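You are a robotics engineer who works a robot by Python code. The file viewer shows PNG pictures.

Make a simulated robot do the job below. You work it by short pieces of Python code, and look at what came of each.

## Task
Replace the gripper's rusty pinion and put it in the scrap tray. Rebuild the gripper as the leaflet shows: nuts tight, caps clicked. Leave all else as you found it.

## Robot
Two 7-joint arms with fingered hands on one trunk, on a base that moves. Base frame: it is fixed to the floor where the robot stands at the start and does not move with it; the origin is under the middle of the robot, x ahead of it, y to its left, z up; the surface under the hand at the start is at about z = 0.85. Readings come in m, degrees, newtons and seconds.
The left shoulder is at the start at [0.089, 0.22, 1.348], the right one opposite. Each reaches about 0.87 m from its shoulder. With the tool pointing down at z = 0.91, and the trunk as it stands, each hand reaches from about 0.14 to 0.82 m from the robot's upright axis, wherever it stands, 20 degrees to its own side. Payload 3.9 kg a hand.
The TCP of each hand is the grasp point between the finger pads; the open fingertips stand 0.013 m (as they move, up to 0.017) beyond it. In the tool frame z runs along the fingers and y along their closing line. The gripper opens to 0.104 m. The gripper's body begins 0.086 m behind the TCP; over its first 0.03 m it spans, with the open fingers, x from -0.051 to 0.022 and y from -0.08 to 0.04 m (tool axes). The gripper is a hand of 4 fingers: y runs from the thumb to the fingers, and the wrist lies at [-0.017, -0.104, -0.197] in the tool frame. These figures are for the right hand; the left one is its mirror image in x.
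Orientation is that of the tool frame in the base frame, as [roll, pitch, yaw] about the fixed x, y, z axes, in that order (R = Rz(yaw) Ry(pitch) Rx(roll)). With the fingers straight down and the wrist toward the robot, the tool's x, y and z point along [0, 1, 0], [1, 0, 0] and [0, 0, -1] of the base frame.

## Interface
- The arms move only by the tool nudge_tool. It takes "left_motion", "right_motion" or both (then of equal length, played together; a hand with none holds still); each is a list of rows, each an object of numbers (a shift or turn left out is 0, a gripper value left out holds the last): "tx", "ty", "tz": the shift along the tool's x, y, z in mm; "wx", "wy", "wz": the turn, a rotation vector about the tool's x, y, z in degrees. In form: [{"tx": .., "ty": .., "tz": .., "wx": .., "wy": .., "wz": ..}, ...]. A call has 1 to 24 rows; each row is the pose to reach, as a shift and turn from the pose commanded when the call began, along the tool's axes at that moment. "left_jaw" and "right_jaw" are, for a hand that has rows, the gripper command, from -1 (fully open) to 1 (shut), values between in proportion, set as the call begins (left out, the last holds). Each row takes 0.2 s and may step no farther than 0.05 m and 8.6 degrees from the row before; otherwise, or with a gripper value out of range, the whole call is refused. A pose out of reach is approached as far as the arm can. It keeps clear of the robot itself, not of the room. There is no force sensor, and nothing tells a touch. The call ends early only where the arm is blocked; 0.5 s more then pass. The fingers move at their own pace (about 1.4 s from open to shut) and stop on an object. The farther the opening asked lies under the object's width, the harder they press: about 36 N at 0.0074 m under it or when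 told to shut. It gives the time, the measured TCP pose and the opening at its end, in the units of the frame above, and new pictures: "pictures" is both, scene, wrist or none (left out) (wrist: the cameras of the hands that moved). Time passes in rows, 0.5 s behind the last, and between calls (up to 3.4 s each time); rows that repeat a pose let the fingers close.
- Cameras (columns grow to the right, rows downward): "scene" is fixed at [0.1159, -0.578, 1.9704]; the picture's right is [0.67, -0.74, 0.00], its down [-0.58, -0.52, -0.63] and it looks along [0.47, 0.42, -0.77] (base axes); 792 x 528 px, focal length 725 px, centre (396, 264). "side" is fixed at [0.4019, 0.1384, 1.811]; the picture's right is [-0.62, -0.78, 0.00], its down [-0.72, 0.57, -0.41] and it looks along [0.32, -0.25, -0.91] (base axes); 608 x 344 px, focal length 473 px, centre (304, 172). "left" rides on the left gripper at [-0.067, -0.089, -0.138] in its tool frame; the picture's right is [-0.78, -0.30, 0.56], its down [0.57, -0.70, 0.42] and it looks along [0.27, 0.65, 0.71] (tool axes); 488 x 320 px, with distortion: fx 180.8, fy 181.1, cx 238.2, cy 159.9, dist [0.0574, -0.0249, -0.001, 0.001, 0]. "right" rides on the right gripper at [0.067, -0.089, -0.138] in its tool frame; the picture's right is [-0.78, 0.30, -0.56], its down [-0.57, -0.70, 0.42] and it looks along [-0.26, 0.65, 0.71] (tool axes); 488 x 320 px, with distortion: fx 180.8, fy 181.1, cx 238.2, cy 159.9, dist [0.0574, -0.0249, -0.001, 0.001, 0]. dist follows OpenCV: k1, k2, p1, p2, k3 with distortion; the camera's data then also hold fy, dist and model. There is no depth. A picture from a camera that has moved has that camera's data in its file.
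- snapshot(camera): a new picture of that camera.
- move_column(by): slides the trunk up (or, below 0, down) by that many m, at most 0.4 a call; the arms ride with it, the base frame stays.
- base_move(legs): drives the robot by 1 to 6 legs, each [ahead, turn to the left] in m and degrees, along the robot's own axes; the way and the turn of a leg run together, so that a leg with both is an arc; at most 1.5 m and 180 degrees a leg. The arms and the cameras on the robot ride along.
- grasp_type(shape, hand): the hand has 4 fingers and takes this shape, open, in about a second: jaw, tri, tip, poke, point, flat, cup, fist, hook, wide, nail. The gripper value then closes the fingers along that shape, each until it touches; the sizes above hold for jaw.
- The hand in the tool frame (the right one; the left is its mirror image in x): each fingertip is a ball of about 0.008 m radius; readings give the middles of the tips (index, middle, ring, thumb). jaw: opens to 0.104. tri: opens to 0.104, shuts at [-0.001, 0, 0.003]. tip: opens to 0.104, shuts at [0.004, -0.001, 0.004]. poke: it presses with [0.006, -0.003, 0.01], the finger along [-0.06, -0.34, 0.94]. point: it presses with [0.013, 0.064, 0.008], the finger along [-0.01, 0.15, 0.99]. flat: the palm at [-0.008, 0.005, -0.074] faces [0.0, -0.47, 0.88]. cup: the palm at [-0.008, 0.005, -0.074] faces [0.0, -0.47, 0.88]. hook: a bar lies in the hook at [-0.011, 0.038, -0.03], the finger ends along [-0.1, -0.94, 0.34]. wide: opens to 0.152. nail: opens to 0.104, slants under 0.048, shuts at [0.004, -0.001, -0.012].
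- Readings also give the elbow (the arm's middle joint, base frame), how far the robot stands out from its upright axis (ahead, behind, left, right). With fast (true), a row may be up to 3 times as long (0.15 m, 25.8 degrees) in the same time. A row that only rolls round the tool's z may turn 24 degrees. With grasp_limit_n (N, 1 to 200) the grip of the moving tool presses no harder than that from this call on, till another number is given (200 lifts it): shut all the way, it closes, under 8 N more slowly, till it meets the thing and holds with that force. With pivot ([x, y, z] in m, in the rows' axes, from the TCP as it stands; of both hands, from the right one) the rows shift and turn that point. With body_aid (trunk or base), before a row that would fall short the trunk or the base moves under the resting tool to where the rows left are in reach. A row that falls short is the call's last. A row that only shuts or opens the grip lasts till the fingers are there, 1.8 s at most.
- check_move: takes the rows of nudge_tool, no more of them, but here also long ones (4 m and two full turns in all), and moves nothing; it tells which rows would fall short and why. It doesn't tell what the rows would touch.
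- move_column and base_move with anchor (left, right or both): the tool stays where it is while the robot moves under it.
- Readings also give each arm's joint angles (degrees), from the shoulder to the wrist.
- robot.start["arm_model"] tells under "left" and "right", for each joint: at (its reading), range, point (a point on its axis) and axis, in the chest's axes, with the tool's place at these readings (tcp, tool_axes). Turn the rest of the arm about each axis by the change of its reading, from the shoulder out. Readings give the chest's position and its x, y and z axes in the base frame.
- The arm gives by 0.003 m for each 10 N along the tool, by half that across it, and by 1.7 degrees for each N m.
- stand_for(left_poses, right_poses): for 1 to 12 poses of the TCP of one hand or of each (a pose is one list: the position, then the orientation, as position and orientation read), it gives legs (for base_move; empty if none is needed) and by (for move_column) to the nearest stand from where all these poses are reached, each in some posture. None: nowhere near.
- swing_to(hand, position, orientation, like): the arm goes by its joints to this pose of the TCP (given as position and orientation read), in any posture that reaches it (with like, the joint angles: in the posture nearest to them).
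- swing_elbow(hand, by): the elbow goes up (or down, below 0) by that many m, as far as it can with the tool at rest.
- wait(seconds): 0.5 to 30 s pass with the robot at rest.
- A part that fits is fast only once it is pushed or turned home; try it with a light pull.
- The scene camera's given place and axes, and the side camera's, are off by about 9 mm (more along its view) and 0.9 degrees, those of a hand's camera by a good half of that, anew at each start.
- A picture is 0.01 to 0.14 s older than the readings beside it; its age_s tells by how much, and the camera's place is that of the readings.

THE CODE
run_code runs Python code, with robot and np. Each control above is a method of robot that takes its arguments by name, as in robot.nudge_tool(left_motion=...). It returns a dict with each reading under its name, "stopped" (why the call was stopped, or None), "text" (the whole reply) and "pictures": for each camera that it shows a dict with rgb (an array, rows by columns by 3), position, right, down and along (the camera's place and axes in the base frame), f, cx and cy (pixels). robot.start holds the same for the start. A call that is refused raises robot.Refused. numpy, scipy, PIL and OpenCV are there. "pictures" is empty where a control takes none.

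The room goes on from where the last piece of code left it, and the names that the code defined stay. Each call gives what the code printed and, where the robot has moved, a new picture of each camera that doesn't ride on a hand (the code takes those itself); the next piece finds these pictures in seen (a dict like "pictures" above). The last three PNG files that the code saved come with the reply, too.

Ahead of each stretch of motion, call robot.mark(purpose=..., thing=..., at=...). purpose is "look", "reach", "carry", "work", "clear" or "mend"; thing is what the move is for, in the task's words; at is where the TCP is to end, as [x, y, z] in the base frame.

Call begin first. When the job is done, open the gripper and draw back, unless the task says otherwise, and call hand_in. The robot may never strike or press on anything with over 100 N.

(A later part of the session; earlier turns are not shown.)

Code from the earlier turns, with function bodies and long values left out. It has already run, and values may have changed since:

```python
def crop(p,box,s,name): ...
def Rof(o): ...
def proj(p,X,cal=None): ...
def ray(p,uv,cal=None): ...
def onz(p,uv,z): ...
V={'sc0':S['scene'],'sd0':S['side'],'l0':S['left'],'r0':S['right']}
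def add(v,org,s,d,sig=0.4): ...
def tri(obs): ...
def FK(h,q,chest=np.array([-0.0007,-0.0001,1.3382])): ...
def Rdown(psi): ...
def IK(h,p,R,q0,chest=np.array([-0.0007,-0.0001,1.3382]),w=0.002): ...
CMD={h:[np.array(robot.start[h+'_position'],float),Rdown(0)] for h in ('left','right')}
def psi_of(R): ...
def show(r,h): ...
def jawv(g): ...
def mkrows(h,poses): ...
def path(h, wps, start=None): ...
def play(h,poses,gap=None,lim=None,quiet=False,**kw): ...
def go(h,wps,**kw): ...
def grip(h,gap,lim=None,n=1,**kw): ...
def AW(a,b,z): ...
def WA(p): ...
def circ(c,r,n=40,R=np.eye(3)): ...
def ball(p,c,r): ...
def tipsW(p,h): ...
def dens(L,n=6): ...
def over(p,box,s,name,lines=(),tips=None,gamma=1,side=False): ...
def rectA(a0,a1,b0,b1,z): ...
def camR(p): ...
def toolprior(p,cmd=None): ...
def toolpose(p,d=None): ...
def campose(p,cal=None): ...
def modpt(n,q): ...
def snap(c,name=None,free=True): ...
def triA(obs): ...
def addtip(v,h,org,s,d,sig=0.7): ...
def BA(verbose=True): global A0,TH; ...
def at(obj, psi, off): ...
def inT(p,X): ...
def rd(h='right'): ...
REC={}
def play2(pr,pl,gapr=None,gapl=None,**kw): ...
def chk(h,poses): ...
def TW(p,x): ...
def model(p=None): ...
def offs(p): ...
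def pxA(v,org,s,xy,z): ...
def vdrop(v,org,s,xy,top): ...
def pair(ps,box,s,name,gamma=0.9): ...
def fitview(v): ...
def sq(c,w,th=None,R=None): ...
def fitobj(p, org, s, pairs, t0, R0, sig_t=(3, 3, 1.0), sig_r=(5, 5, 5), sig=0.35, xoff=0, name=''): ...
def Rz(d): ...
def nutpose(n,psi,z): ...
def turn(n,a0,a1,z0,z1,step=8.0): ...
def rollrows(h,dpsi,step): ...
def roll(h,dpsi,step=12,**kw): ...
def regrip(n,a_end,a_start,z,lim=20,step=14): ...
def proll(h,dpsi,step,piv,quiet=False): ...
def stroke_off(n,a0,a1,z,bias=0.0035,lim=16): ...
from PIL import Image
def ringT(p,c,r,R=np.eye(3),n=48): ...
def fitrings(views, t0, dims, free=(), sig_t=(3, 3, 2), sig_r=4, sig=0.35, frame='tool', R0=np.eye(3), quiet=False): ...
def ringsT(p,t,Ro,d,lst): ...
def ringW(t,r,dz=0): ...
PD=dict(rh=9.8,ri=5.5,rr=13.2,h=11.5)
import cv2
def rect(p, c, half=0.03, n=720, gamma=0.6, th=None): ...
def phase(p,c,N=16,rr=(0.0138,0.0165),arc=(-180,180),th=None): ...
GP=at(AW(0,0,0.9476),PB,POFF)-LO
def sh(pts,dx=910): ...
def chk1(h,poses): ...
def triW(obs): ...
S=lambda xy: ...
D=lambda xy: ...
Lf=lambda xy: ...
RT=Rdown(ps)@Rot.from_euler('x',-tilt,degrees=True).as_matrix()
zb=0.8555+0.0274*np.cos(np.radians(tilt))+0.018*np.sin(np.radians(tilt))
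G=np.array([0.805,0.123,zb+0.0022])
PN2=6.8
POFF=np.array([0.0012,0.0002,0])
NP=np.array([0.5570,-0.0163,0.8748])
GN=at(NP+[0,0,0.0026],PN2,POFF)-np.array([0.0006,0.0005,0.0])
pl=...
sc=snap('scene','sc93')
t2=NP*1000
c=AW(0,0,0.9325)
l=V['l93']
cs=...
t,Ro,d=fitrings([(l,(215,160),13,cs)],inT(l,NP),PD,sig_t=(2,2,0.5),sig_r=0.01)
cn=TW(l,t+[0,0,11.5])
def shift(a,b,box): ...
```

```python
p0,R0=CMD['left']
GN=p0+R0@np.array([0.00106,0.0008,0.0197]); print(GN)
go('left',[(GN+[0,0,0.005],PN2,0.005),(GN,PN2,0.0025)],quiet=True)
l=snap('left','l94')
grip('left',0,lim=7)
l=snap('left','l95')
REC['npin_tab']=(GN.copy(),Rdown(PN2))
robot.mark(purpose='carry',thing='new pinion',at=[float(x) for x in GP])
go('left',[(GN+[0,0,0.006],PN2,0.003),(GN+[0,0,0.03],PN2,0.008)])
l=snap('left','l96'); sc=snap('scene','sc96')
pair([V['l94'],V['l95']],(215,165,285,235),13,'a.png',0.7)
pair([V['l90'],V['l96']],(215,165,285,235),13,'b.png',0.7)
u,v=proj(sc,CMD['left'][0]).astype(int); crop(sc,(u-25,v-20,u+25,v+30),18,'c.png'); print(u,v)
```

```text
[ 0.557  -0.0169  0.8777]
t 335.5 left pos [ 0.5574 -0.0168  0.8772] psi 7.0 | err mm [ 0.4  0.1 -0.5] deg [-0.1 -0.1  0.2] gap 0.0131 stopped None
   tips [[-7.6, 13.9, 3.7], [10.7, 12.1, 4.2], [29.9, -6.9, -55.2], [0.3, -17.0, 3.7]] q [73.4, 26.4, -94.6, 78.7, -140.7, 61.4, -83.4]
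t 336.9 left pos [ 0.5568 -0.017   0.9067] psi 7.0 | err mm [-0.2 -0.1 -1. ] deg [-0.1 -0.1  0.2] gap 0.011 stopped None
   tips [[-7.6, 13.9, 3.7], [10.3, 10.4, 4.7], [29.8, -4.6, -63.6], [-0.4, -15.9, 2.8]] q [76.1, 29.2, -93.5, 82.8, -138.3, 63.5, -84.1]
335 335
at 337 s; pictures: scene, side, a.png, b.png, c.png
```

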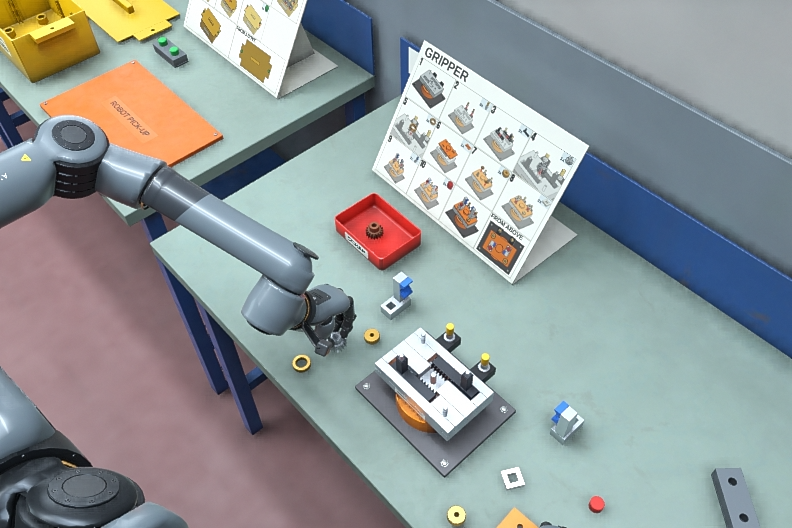

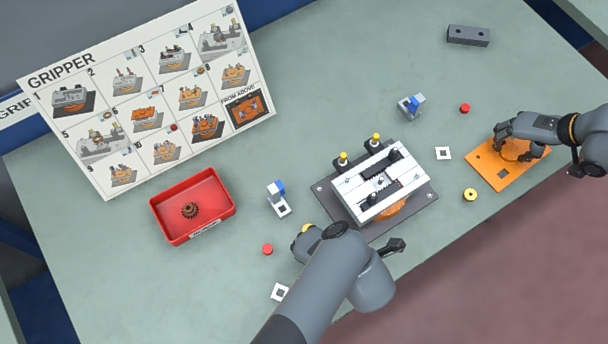

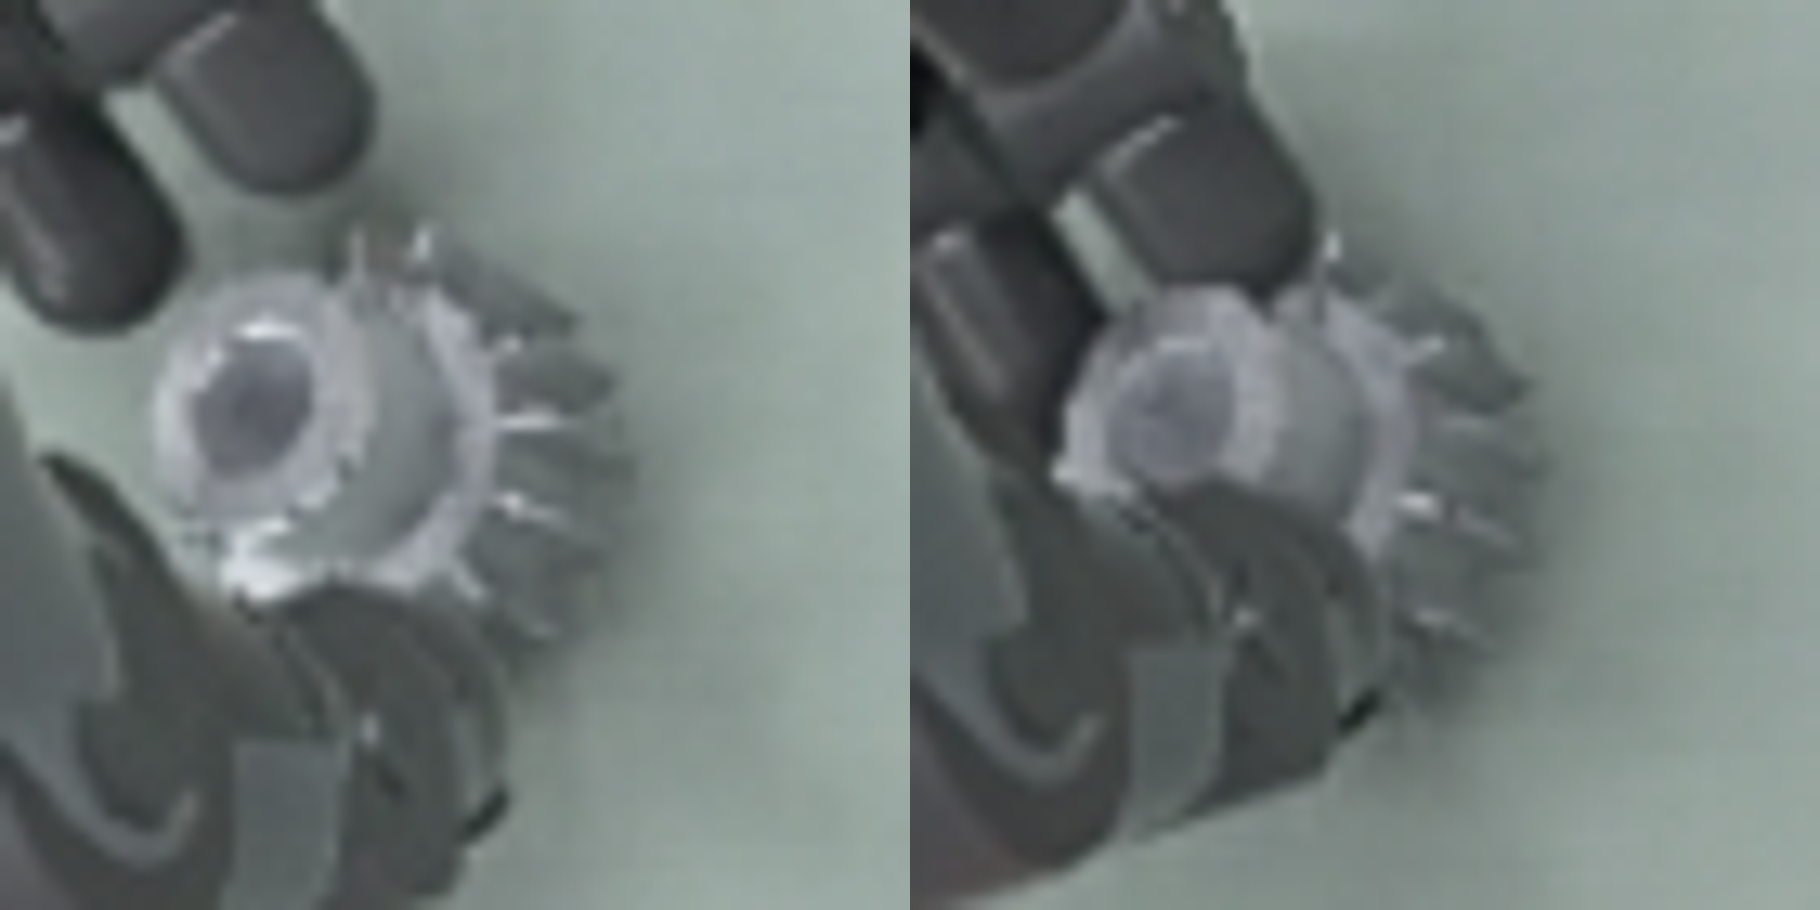

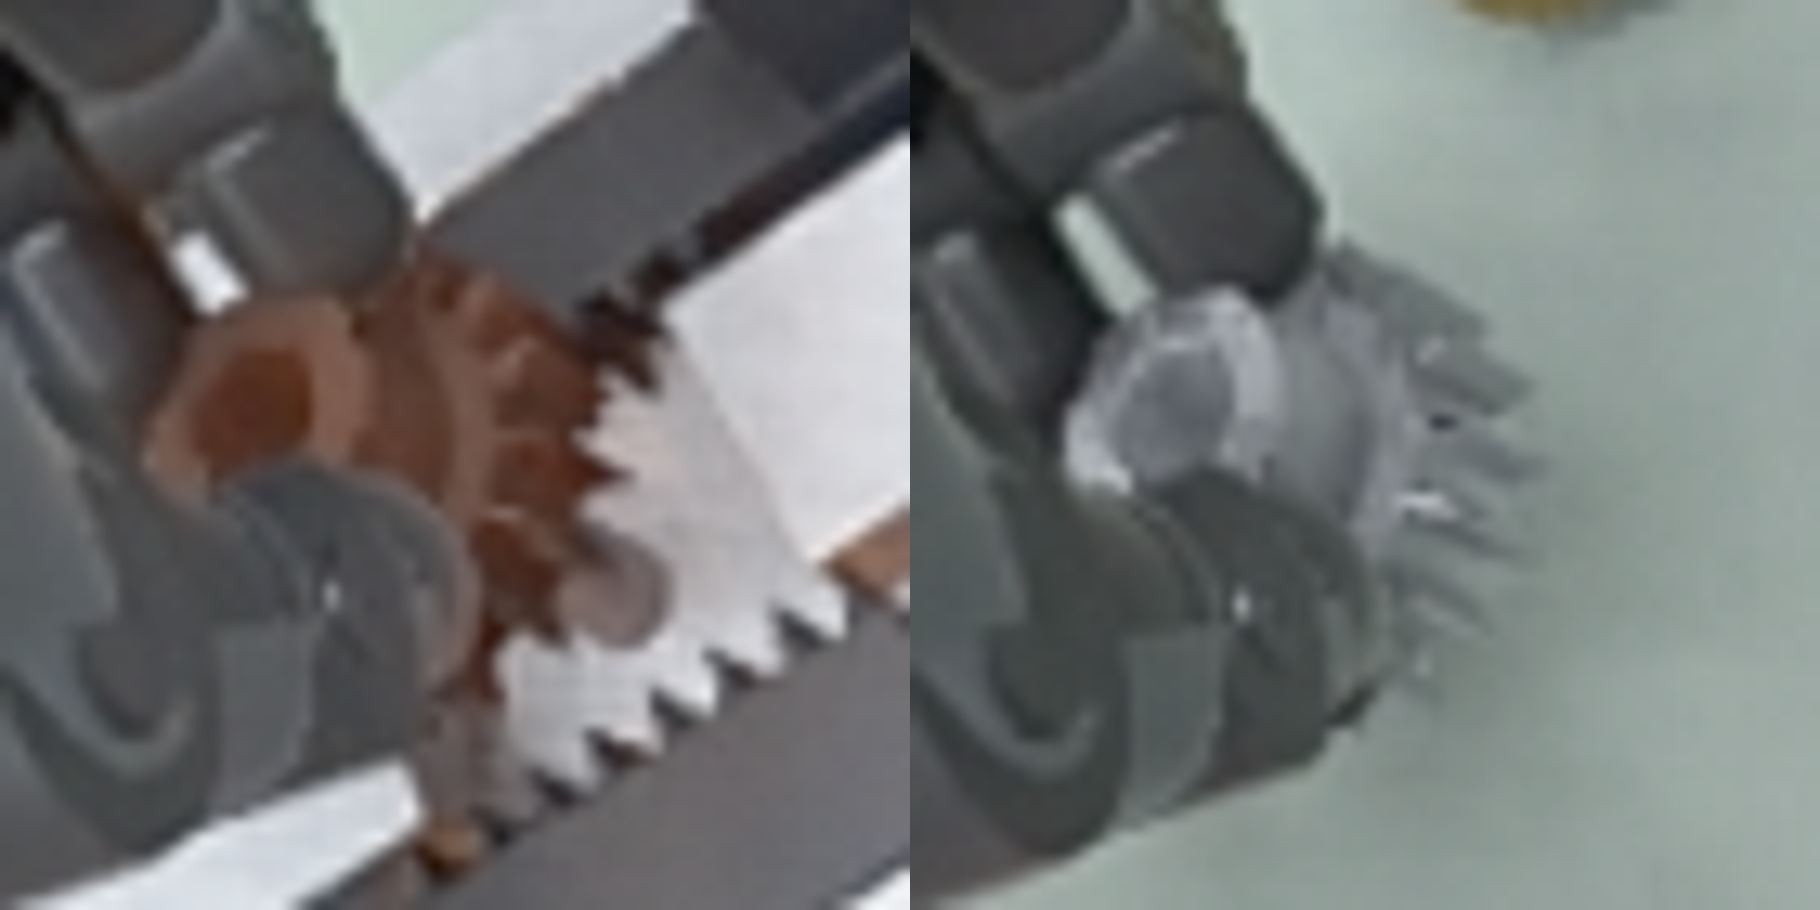

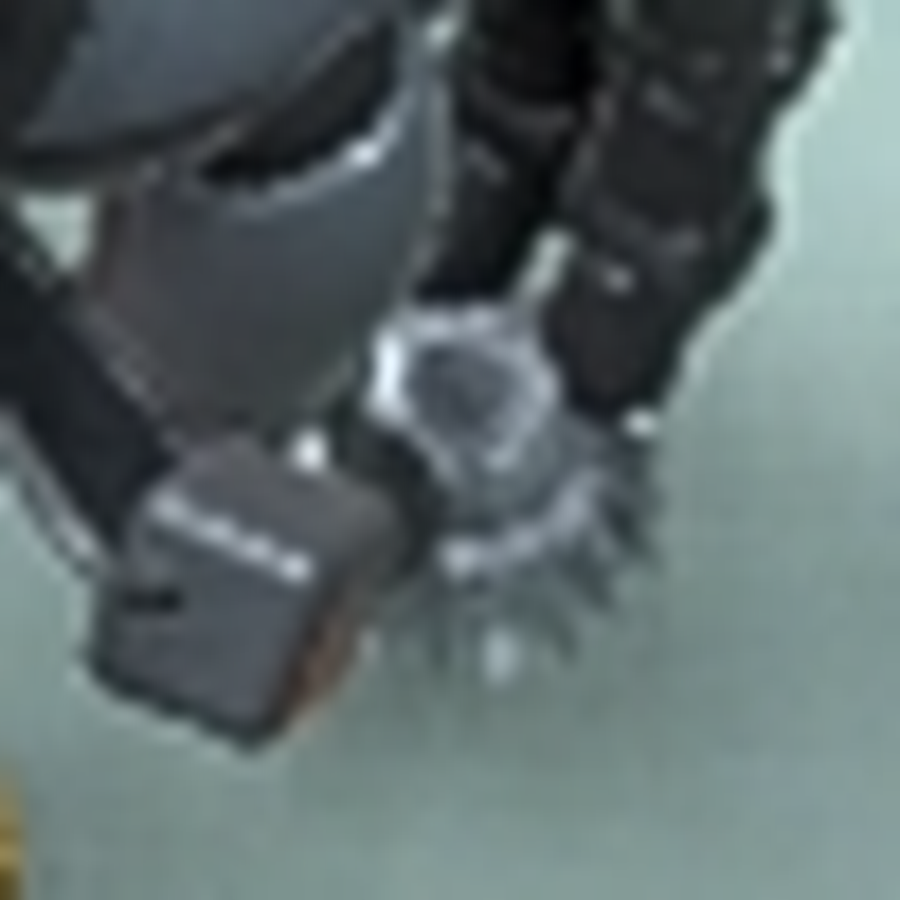

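```python
PI=-6.8
GI=at(AW(0,0,0.9474),PI,[0.0011,0.0002,0])-np.array([0.0002,-0.0002,-0.0002])
pl=path('left',[([0.562,-0.035,0.975],3,0.035),([0.572,-0.09,1.02],-2,0.036),(GI+[-0.003,0.022,0.072],PI,0.035),(GI+[0,0.002,0.055],PI,0.014),(GI+[0,0,0.031],PI,0.008)])
print(len(pl),chk1('left',pl))
play('left',pl)
l=snap('left','l97'); sc=snap('scene','sc97')
Image.fromarray(l['rgb']).resize((1952,1280),Image.LANCZOS).save('a.png')
pair([V['l90'],V['l97']],(215,165,285,235),13,'b.png',0.7)
u,v=proj(sc,AW(0,0,0.95)).astype(int); crop(sc,(u-25,v-25,u+25,v+25),18,'c.png'); print(u,v)
```

```text
13 every row is in reach
t 340.1 left pos [ 0.5927 -0.208   0.9784] psi -6.6 | err mm [-0.2 -1.  -0.2] deg [ 0.1 -0.1  0.2] gap 0.0111 stopped None
   tips [[-7.6, 13.9, 3.7], [10.3, 10.4, 4.7], [29.7, -3.9, -63.5], [-0.4, -15.9, 2.8]] q [85.1, 0.1, -85.4, 46.1, -125.3, 58.2, -110.1]
433 372
at 340 s; pictures: scene, side, a.png, b.png, c.png
```

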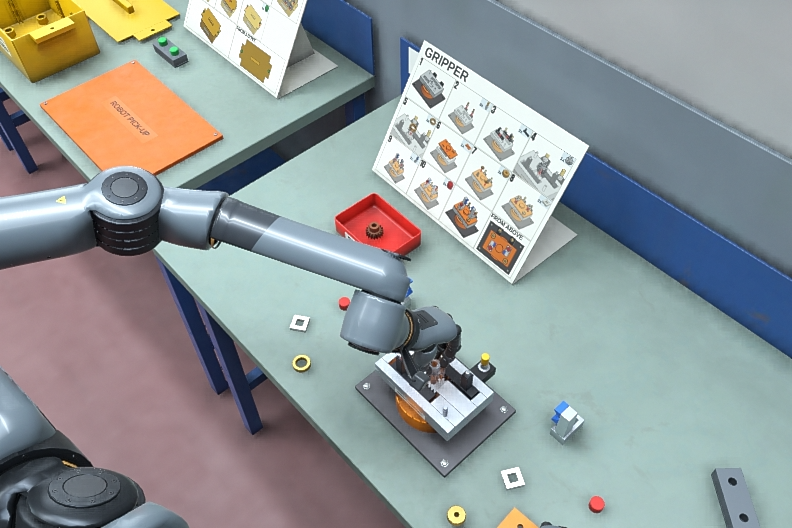

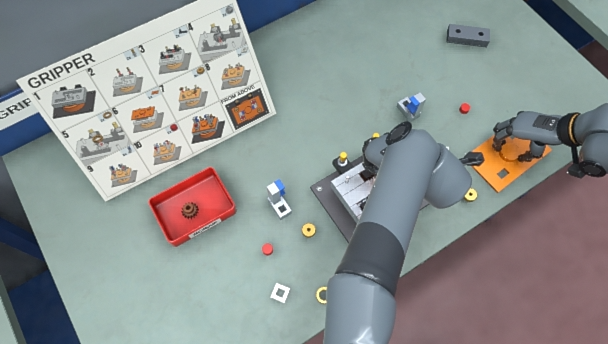

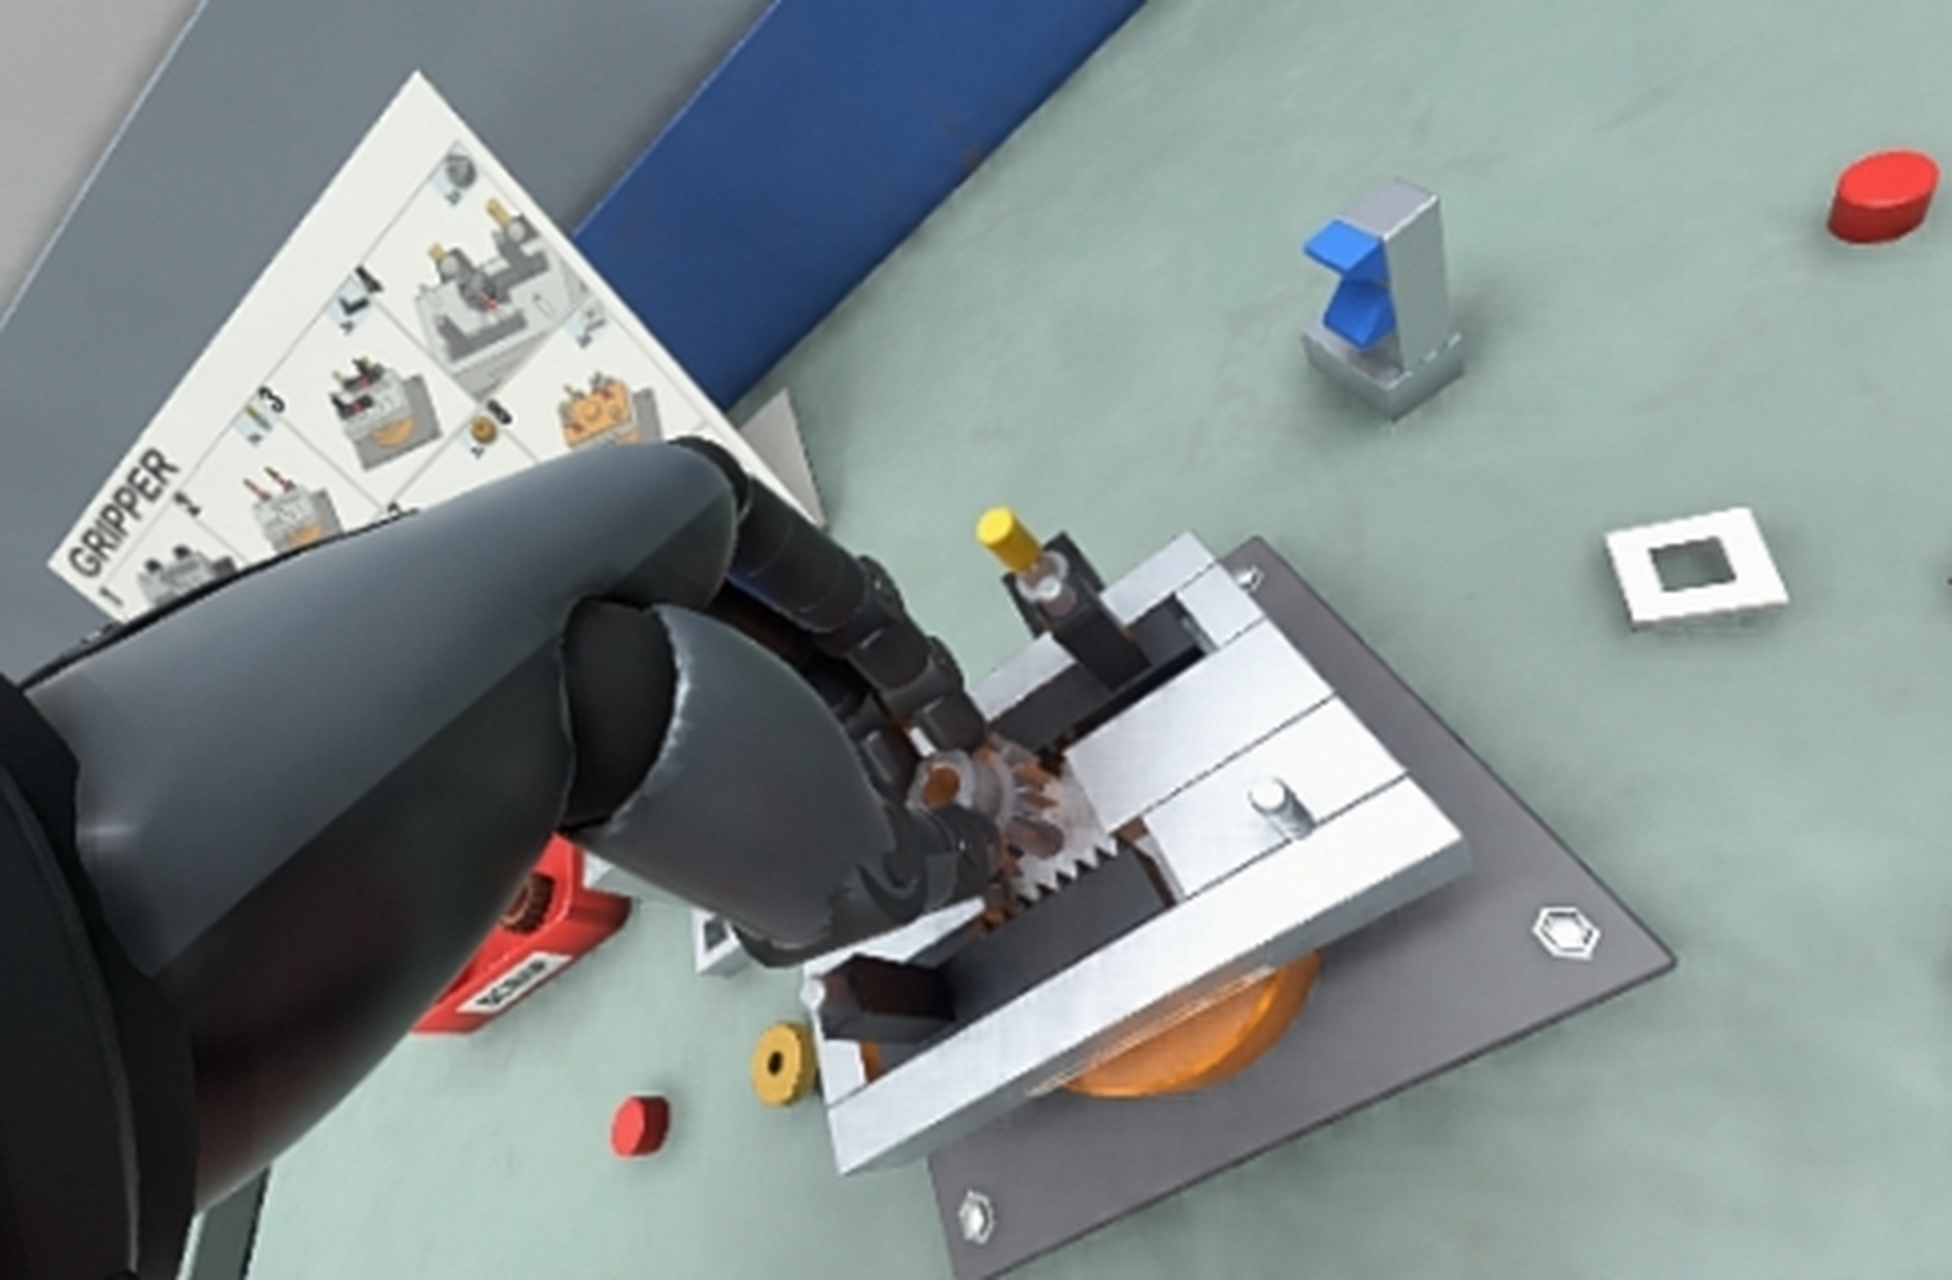

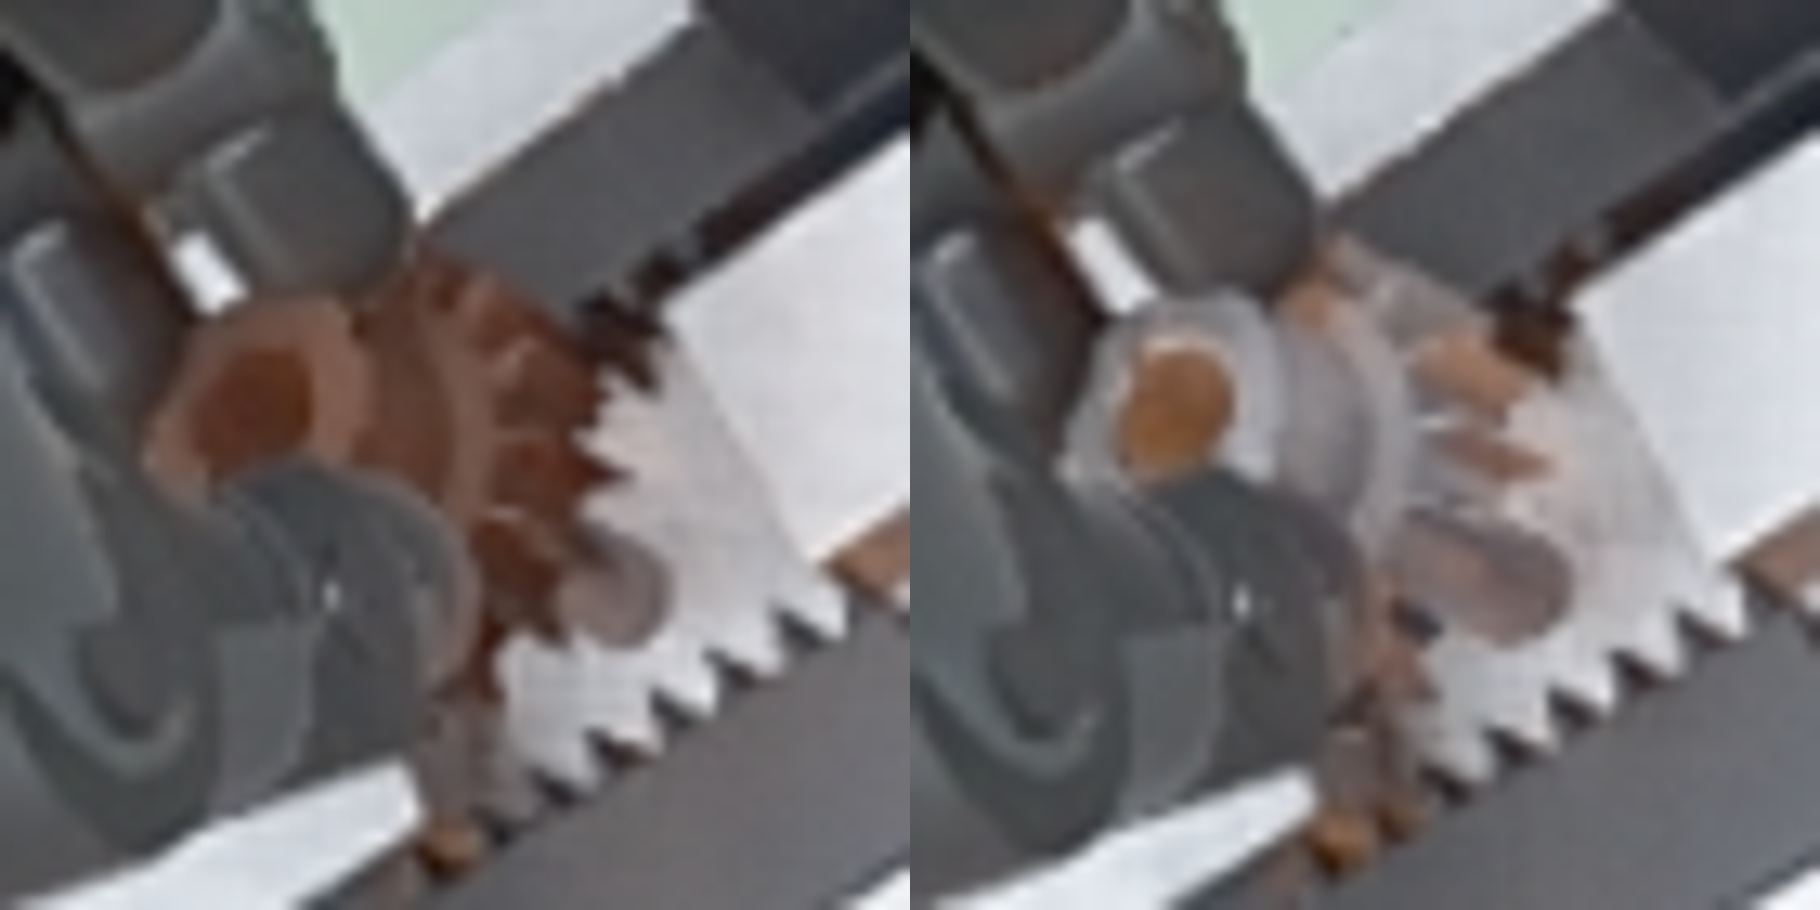

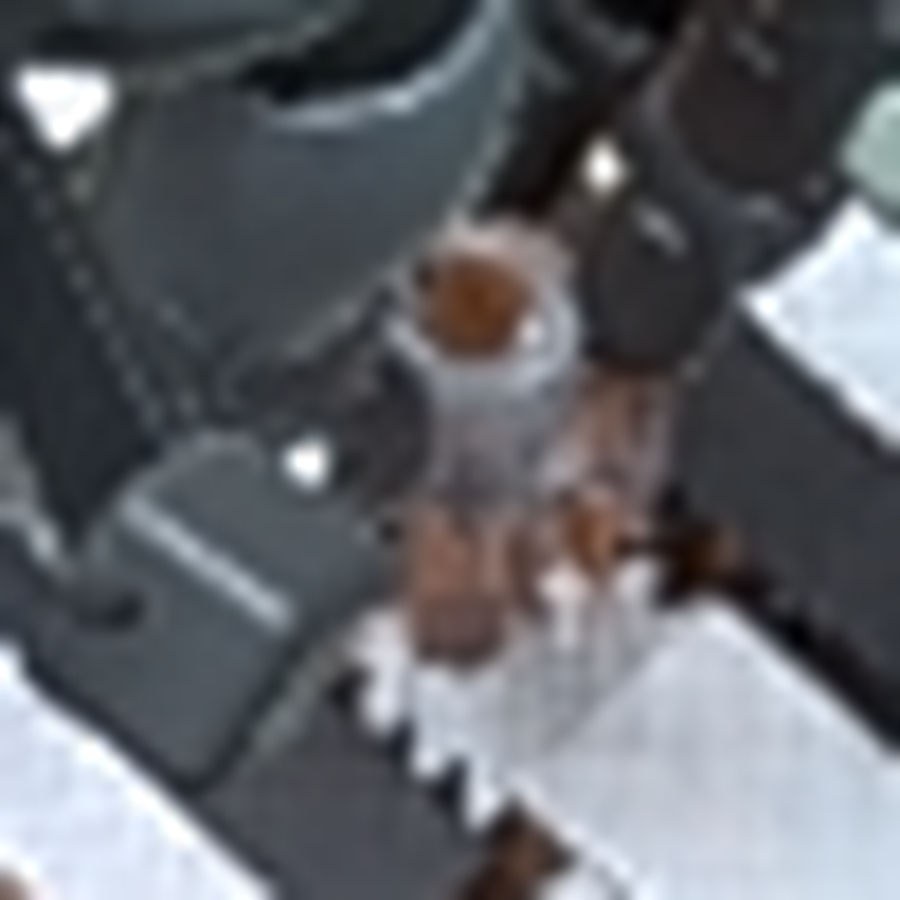

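```python
l=V['l97']
add('l97',(0,0),4,dict(bNR=(1676,961),tNR=(1567,932),tNL=(976,1217),bFR=(1259,535),nutR=(1270,796),sR=(995,527),lfTR=(416,70),lfTL=(47,564)),0.5)
fitview('l97'); print('offs',offs(l)*1000,'shaft top',inT(l,AW(0,0,0.9435)),'base',inT(l,AW(0,0,0.9195)))
print('pinL',pxA('l97',(0,0),4,(813,993),0.978),'pinR',pxA('l97',(0,0),4,(1047,588),0.978))
o=(215,165)
cs4=[('rh','0',[(280,270),(350,300),(372,390),(345,480),(270,530),(185,520),(152,420),(195,315)]),('ri','0',[(268,335),(315,395),(240,478),(190,425)]),('rh','h',[(456,430),(440,500),(390,555),(425,335)]),('rr','h',[(497,430),(470,535),(410,588),(470,315)])]
t4,R4,_=fitrings([(V['l94'],o,13,cs4)],[1.2,0.2,2.6],PD,sig_t=(2,2,0.5),sig_r=0.01)
cs7=[('rh','0',sh([(1210,287),(1262,312),(1281,390),(1272,450),(1062,465),(1078,395)])),('ri','0',sh([(1188,345),(1233,395),(1160,478),(1115,430),(1140,365)])),('rh','h',sh([(1372,430),(1360,500),(1345,345)])),('rr','h',sh([(1412,430),(1398,510),(1385,330)]))]
t7,R7,_=fitrings([(l,o,13,cs7)],t4,PD,sig_t=(1,1,0.6),sig_r=3); print('bottom',t7+R7@[0,0,25])
over(l,(215,165,285,235),13,'a.png',ringsT(l,t7,R7,dict(PD,rt=18,H=25),[('rh','0'),('ri','0'),('rh','h'),('rr','h'),('rt','h'),('rt','H')])+[circ(AW(0,0,0.9195),0.005),circ(AW(0,0,0.9435),0.005)],side=True,gamma=0.7)
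over(V['l94'],(215,165,285,235),13,'b.png',ringsT(V['l94'],t4,R4,dict(PD,rt=18,H=25),[('rh','0'),('ri','0'),('rh','h'),('rr','h'),('rt','h'),('rt','H')]),side=True,gamma=0.7)
print(phase(l,TW(l,t7+R7@[0,0,11.5]),arc=(-140,-20)))
```

```text
l97 d [ 1.1 -0.1 -0.2] [-0.03  0.01 -0.01] rms 0.59
offs [ 0.0905 -0.0353 -0.7464] shaft top [ 0.9  0.3 34.4] base [ 0.9  0.3 58.4]
pinL [-27.  46. 978.] pinR [ 28.  -46.6 978. ]
t [0.53 0.94 2.02] tilt [-0. -0.] {'rh': 9.8, 'ri': 5.5, 'rr': 13.2, 'h': 11.5} sd [0.2 0.3 0.5 0.  0. ] rms px 0.37
t [0.56 0.11 2.04] tilt [ 1.3 -2.4] {'rh': 9.8, 'ri': 5.5, 'rr': 13.2, 'h': 11.5} sd [0.3 0.3 0.5 1.8 1.2] rms px 0.32
bottom [-0.5039 -0.4678 27.0112]
(-1.3, 0.45)
at 340 s; pictures: a.png, b.png
```

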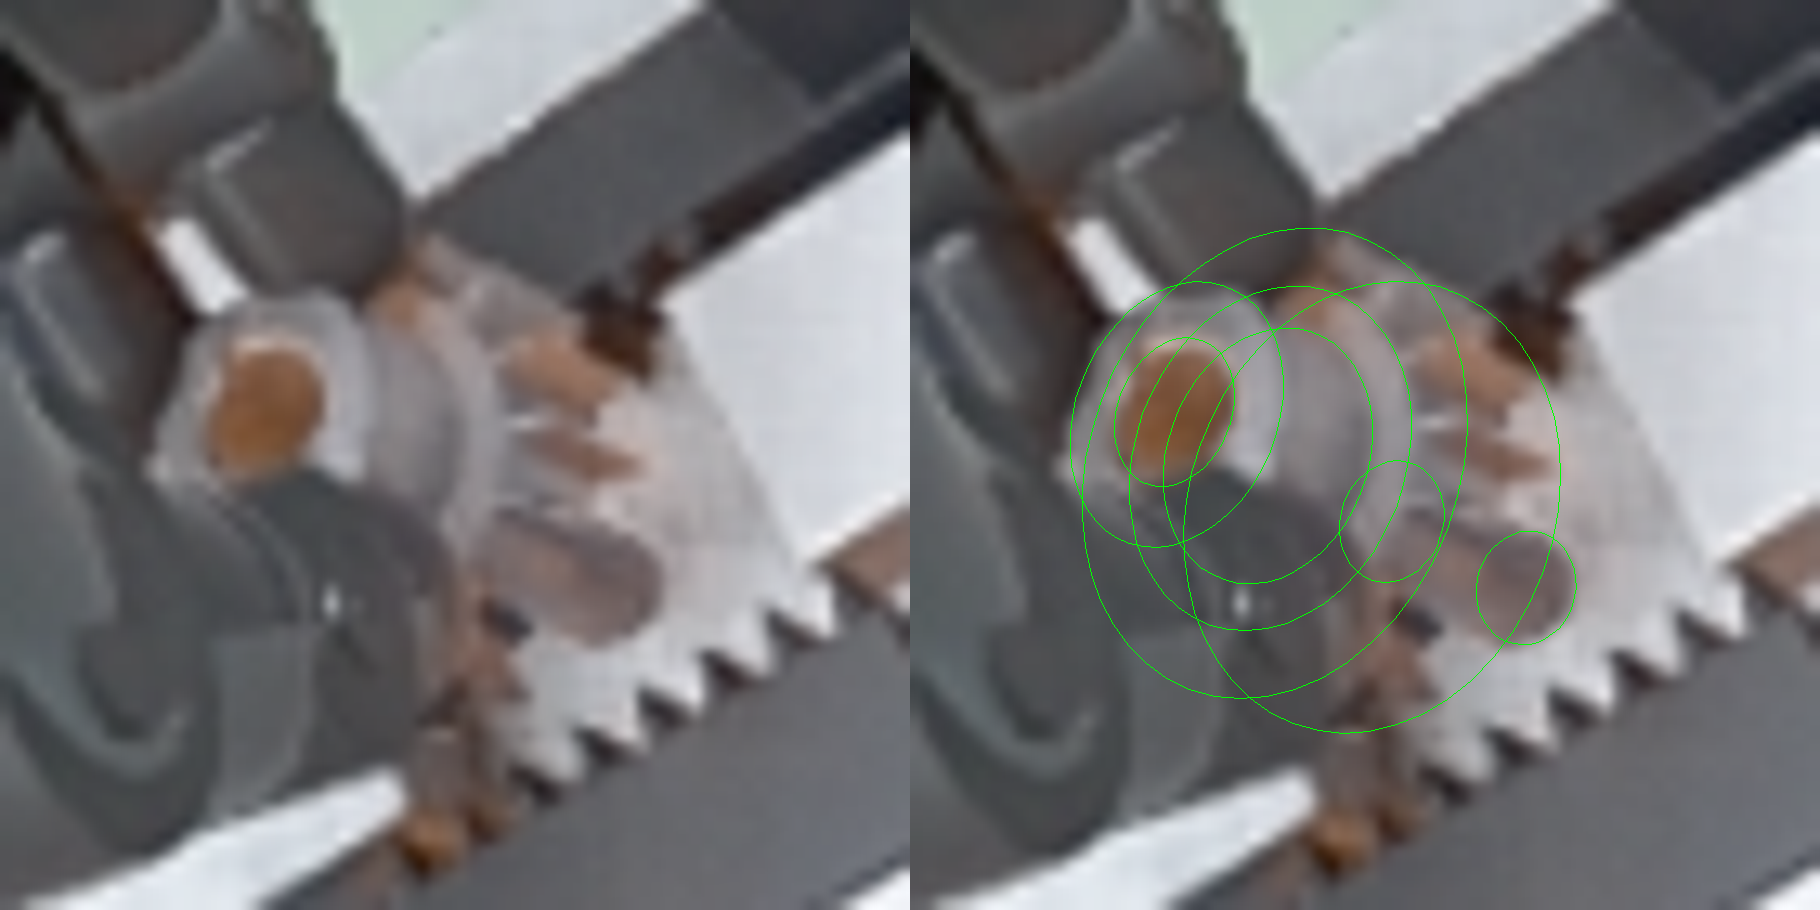

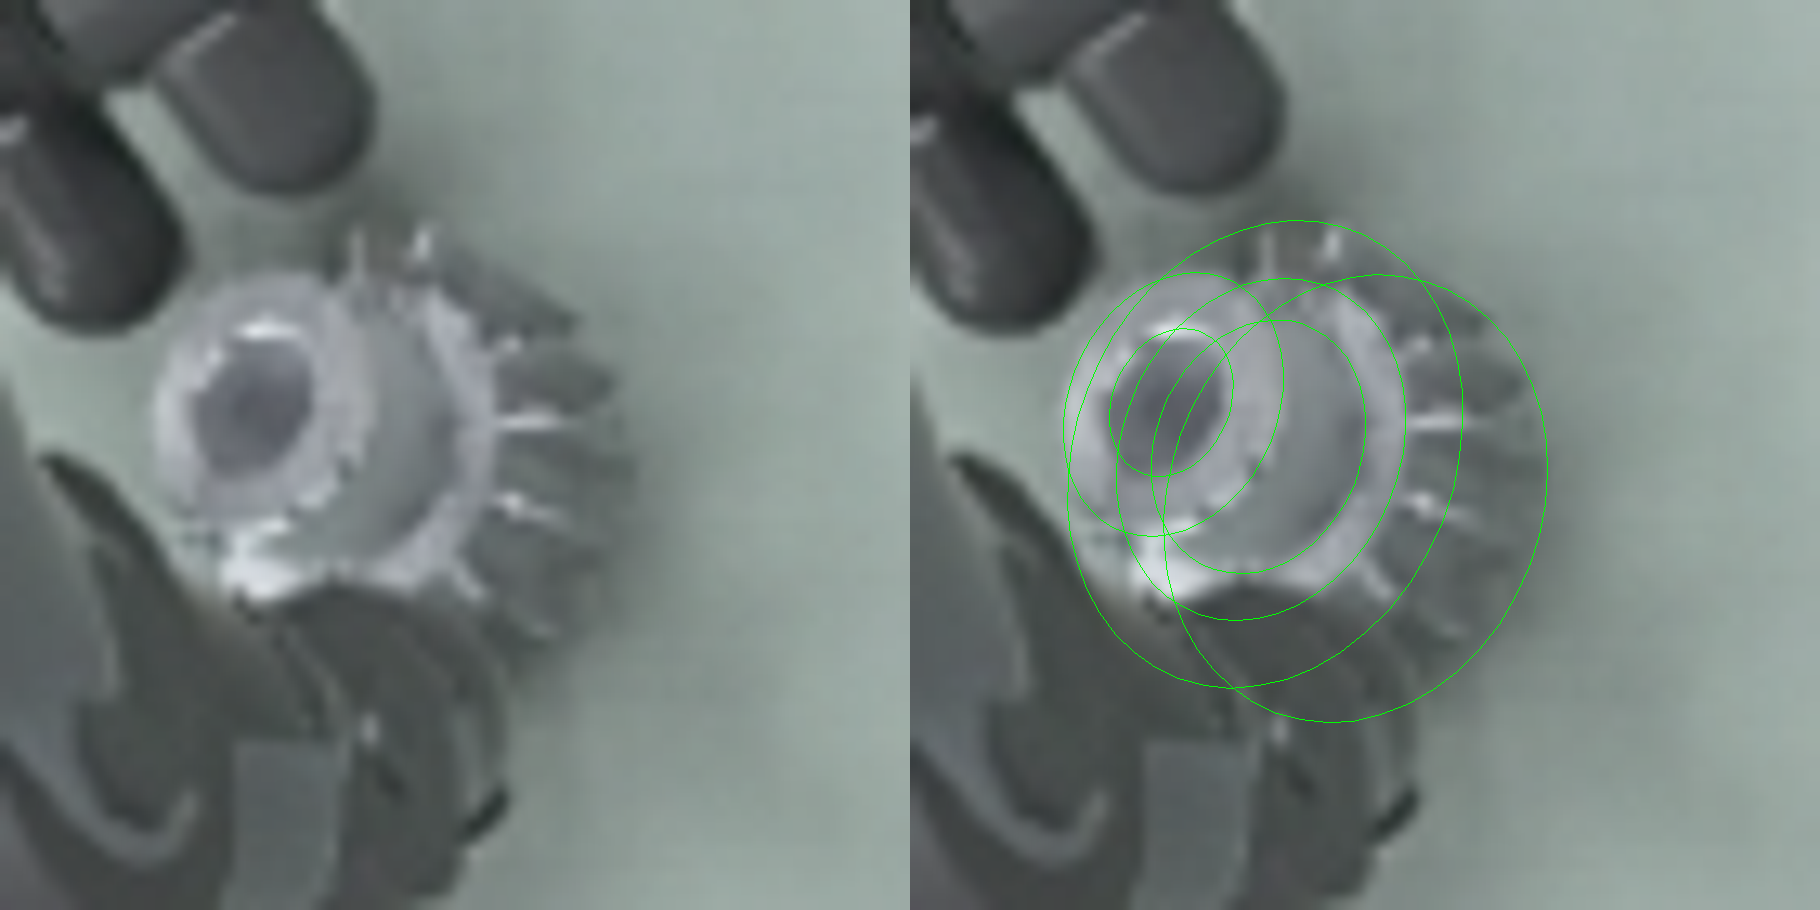

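```python
p0,R0=CMD['left']
GI=p0+R0@np.array([0.0006,0.0,0.0313]); PI=-7.3; print(GI)
robot.mark(purpose='work',thing='new pinion',at=[float(x) for x in GI])
go('left',[(GI+[0,0,0.026],PI,0.003),(GI+[0,0,0.0155],PI,0.0018)])
l=snap('left','l98')
pair([V['l97'],V['l98']],(215,165,285,235),13,'b.png',0.7)
```

```text
[ 0.5929 -0.2064  0.9473]
t 342.2 left pos [ 0.5923 -0.2071  0.9627] psi -7.1 | err mm [-0.6 -0.7 -0.1] deg [ 0.1 -0.1  0.2] gap 0.0104 stopped None
   tips [[-7.6, 13.9, 3.7], [10.3, 10.4, 4.7], [29.7, -3.9, -63.5], [1.1, -16.6, 3.1]] q [83.7, -1.1, -86.2, 44.0, -125.9, 56.4, -110.7]
at 342 s; pictures: scene, side, b.png
```

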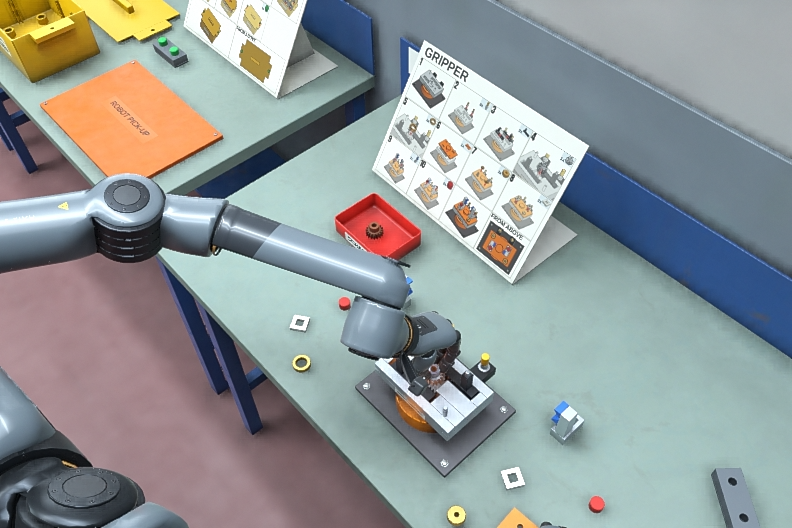

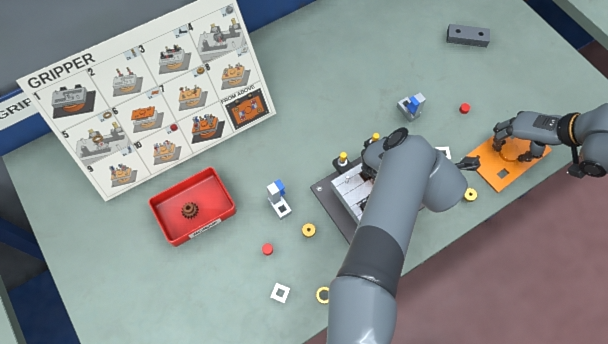

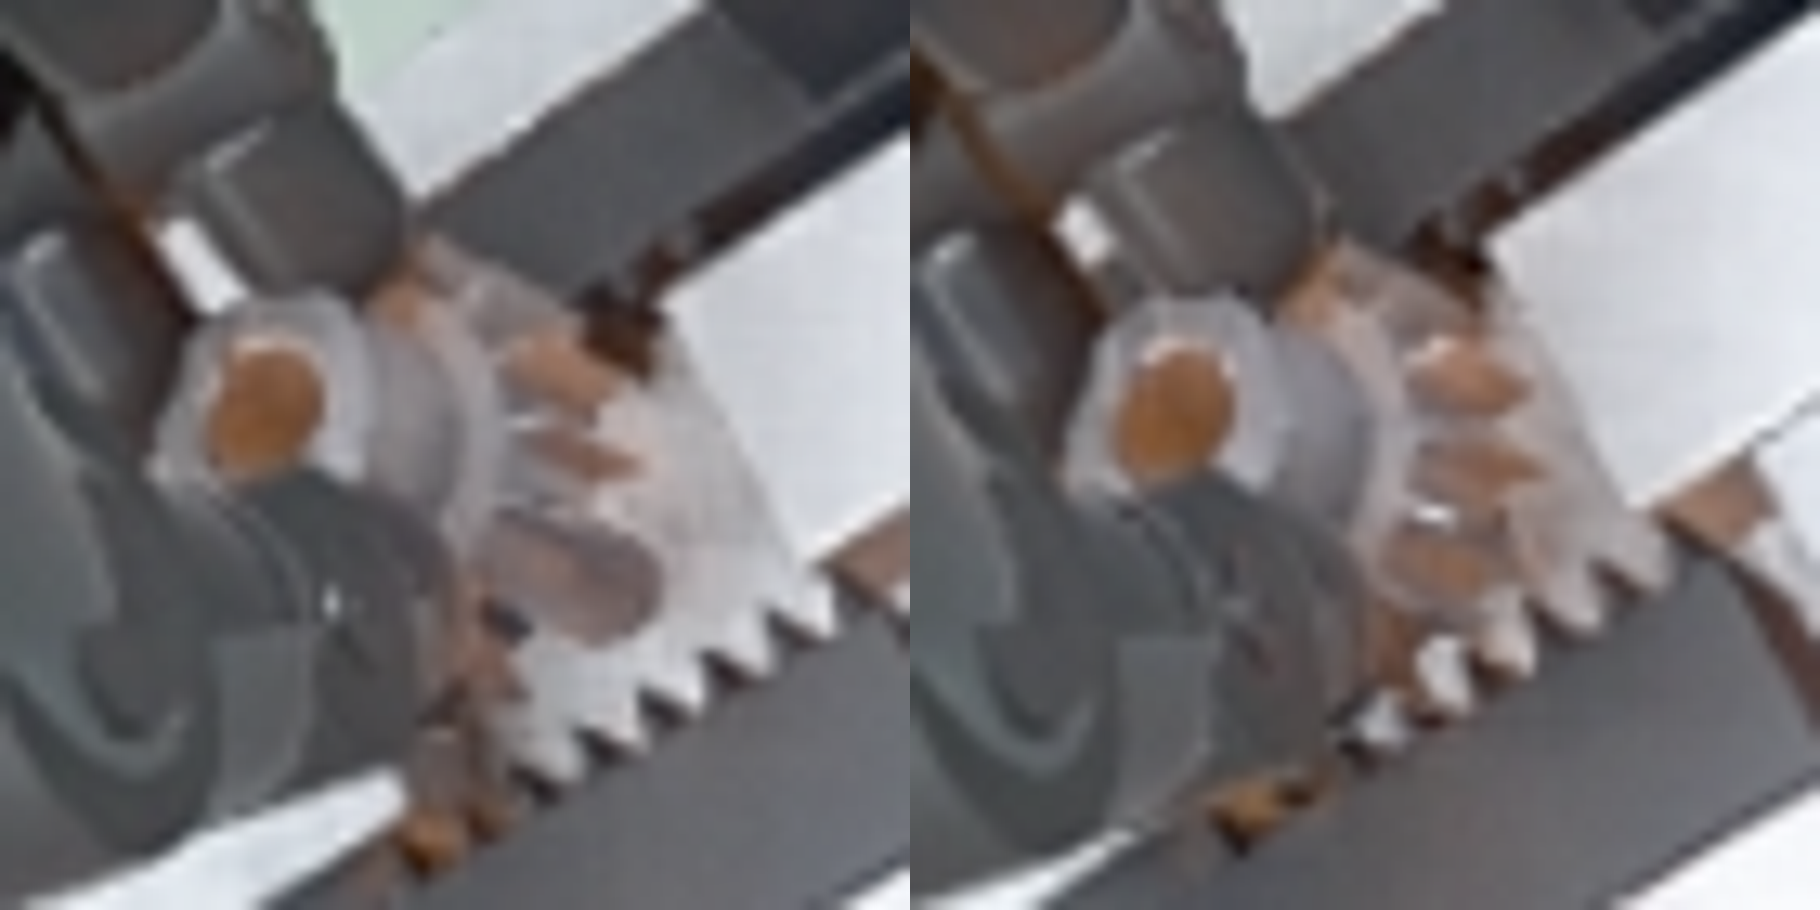

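```python
go('left',[(GI+[0,0,0.0075],PI,0.0016)])
l=snap('left','l99')
pair([V['l98'],V['l99']],(215,165,285,235),13,'b.png',0.7)
```

```text
t 343.7 left pos [ 0.5937 -0.2073  0.954 ] psi -7.1 | err mm [ 0.8 -0.9 -0.8] deg [ 0.1 -0.   0.2] gap 0.0103 stopped None
   tips [[-8.1, 12.1, 4.4], [10.3, 10.4, 4.7], [29.7, -3.9, -63.5], [-0.1, -16.6, 3.0]] q [83.0, -2.1, -86.5, 42.5, -126.2, 55.5, -110.9]
at 344 s; pictures: scene, side, b.png
```

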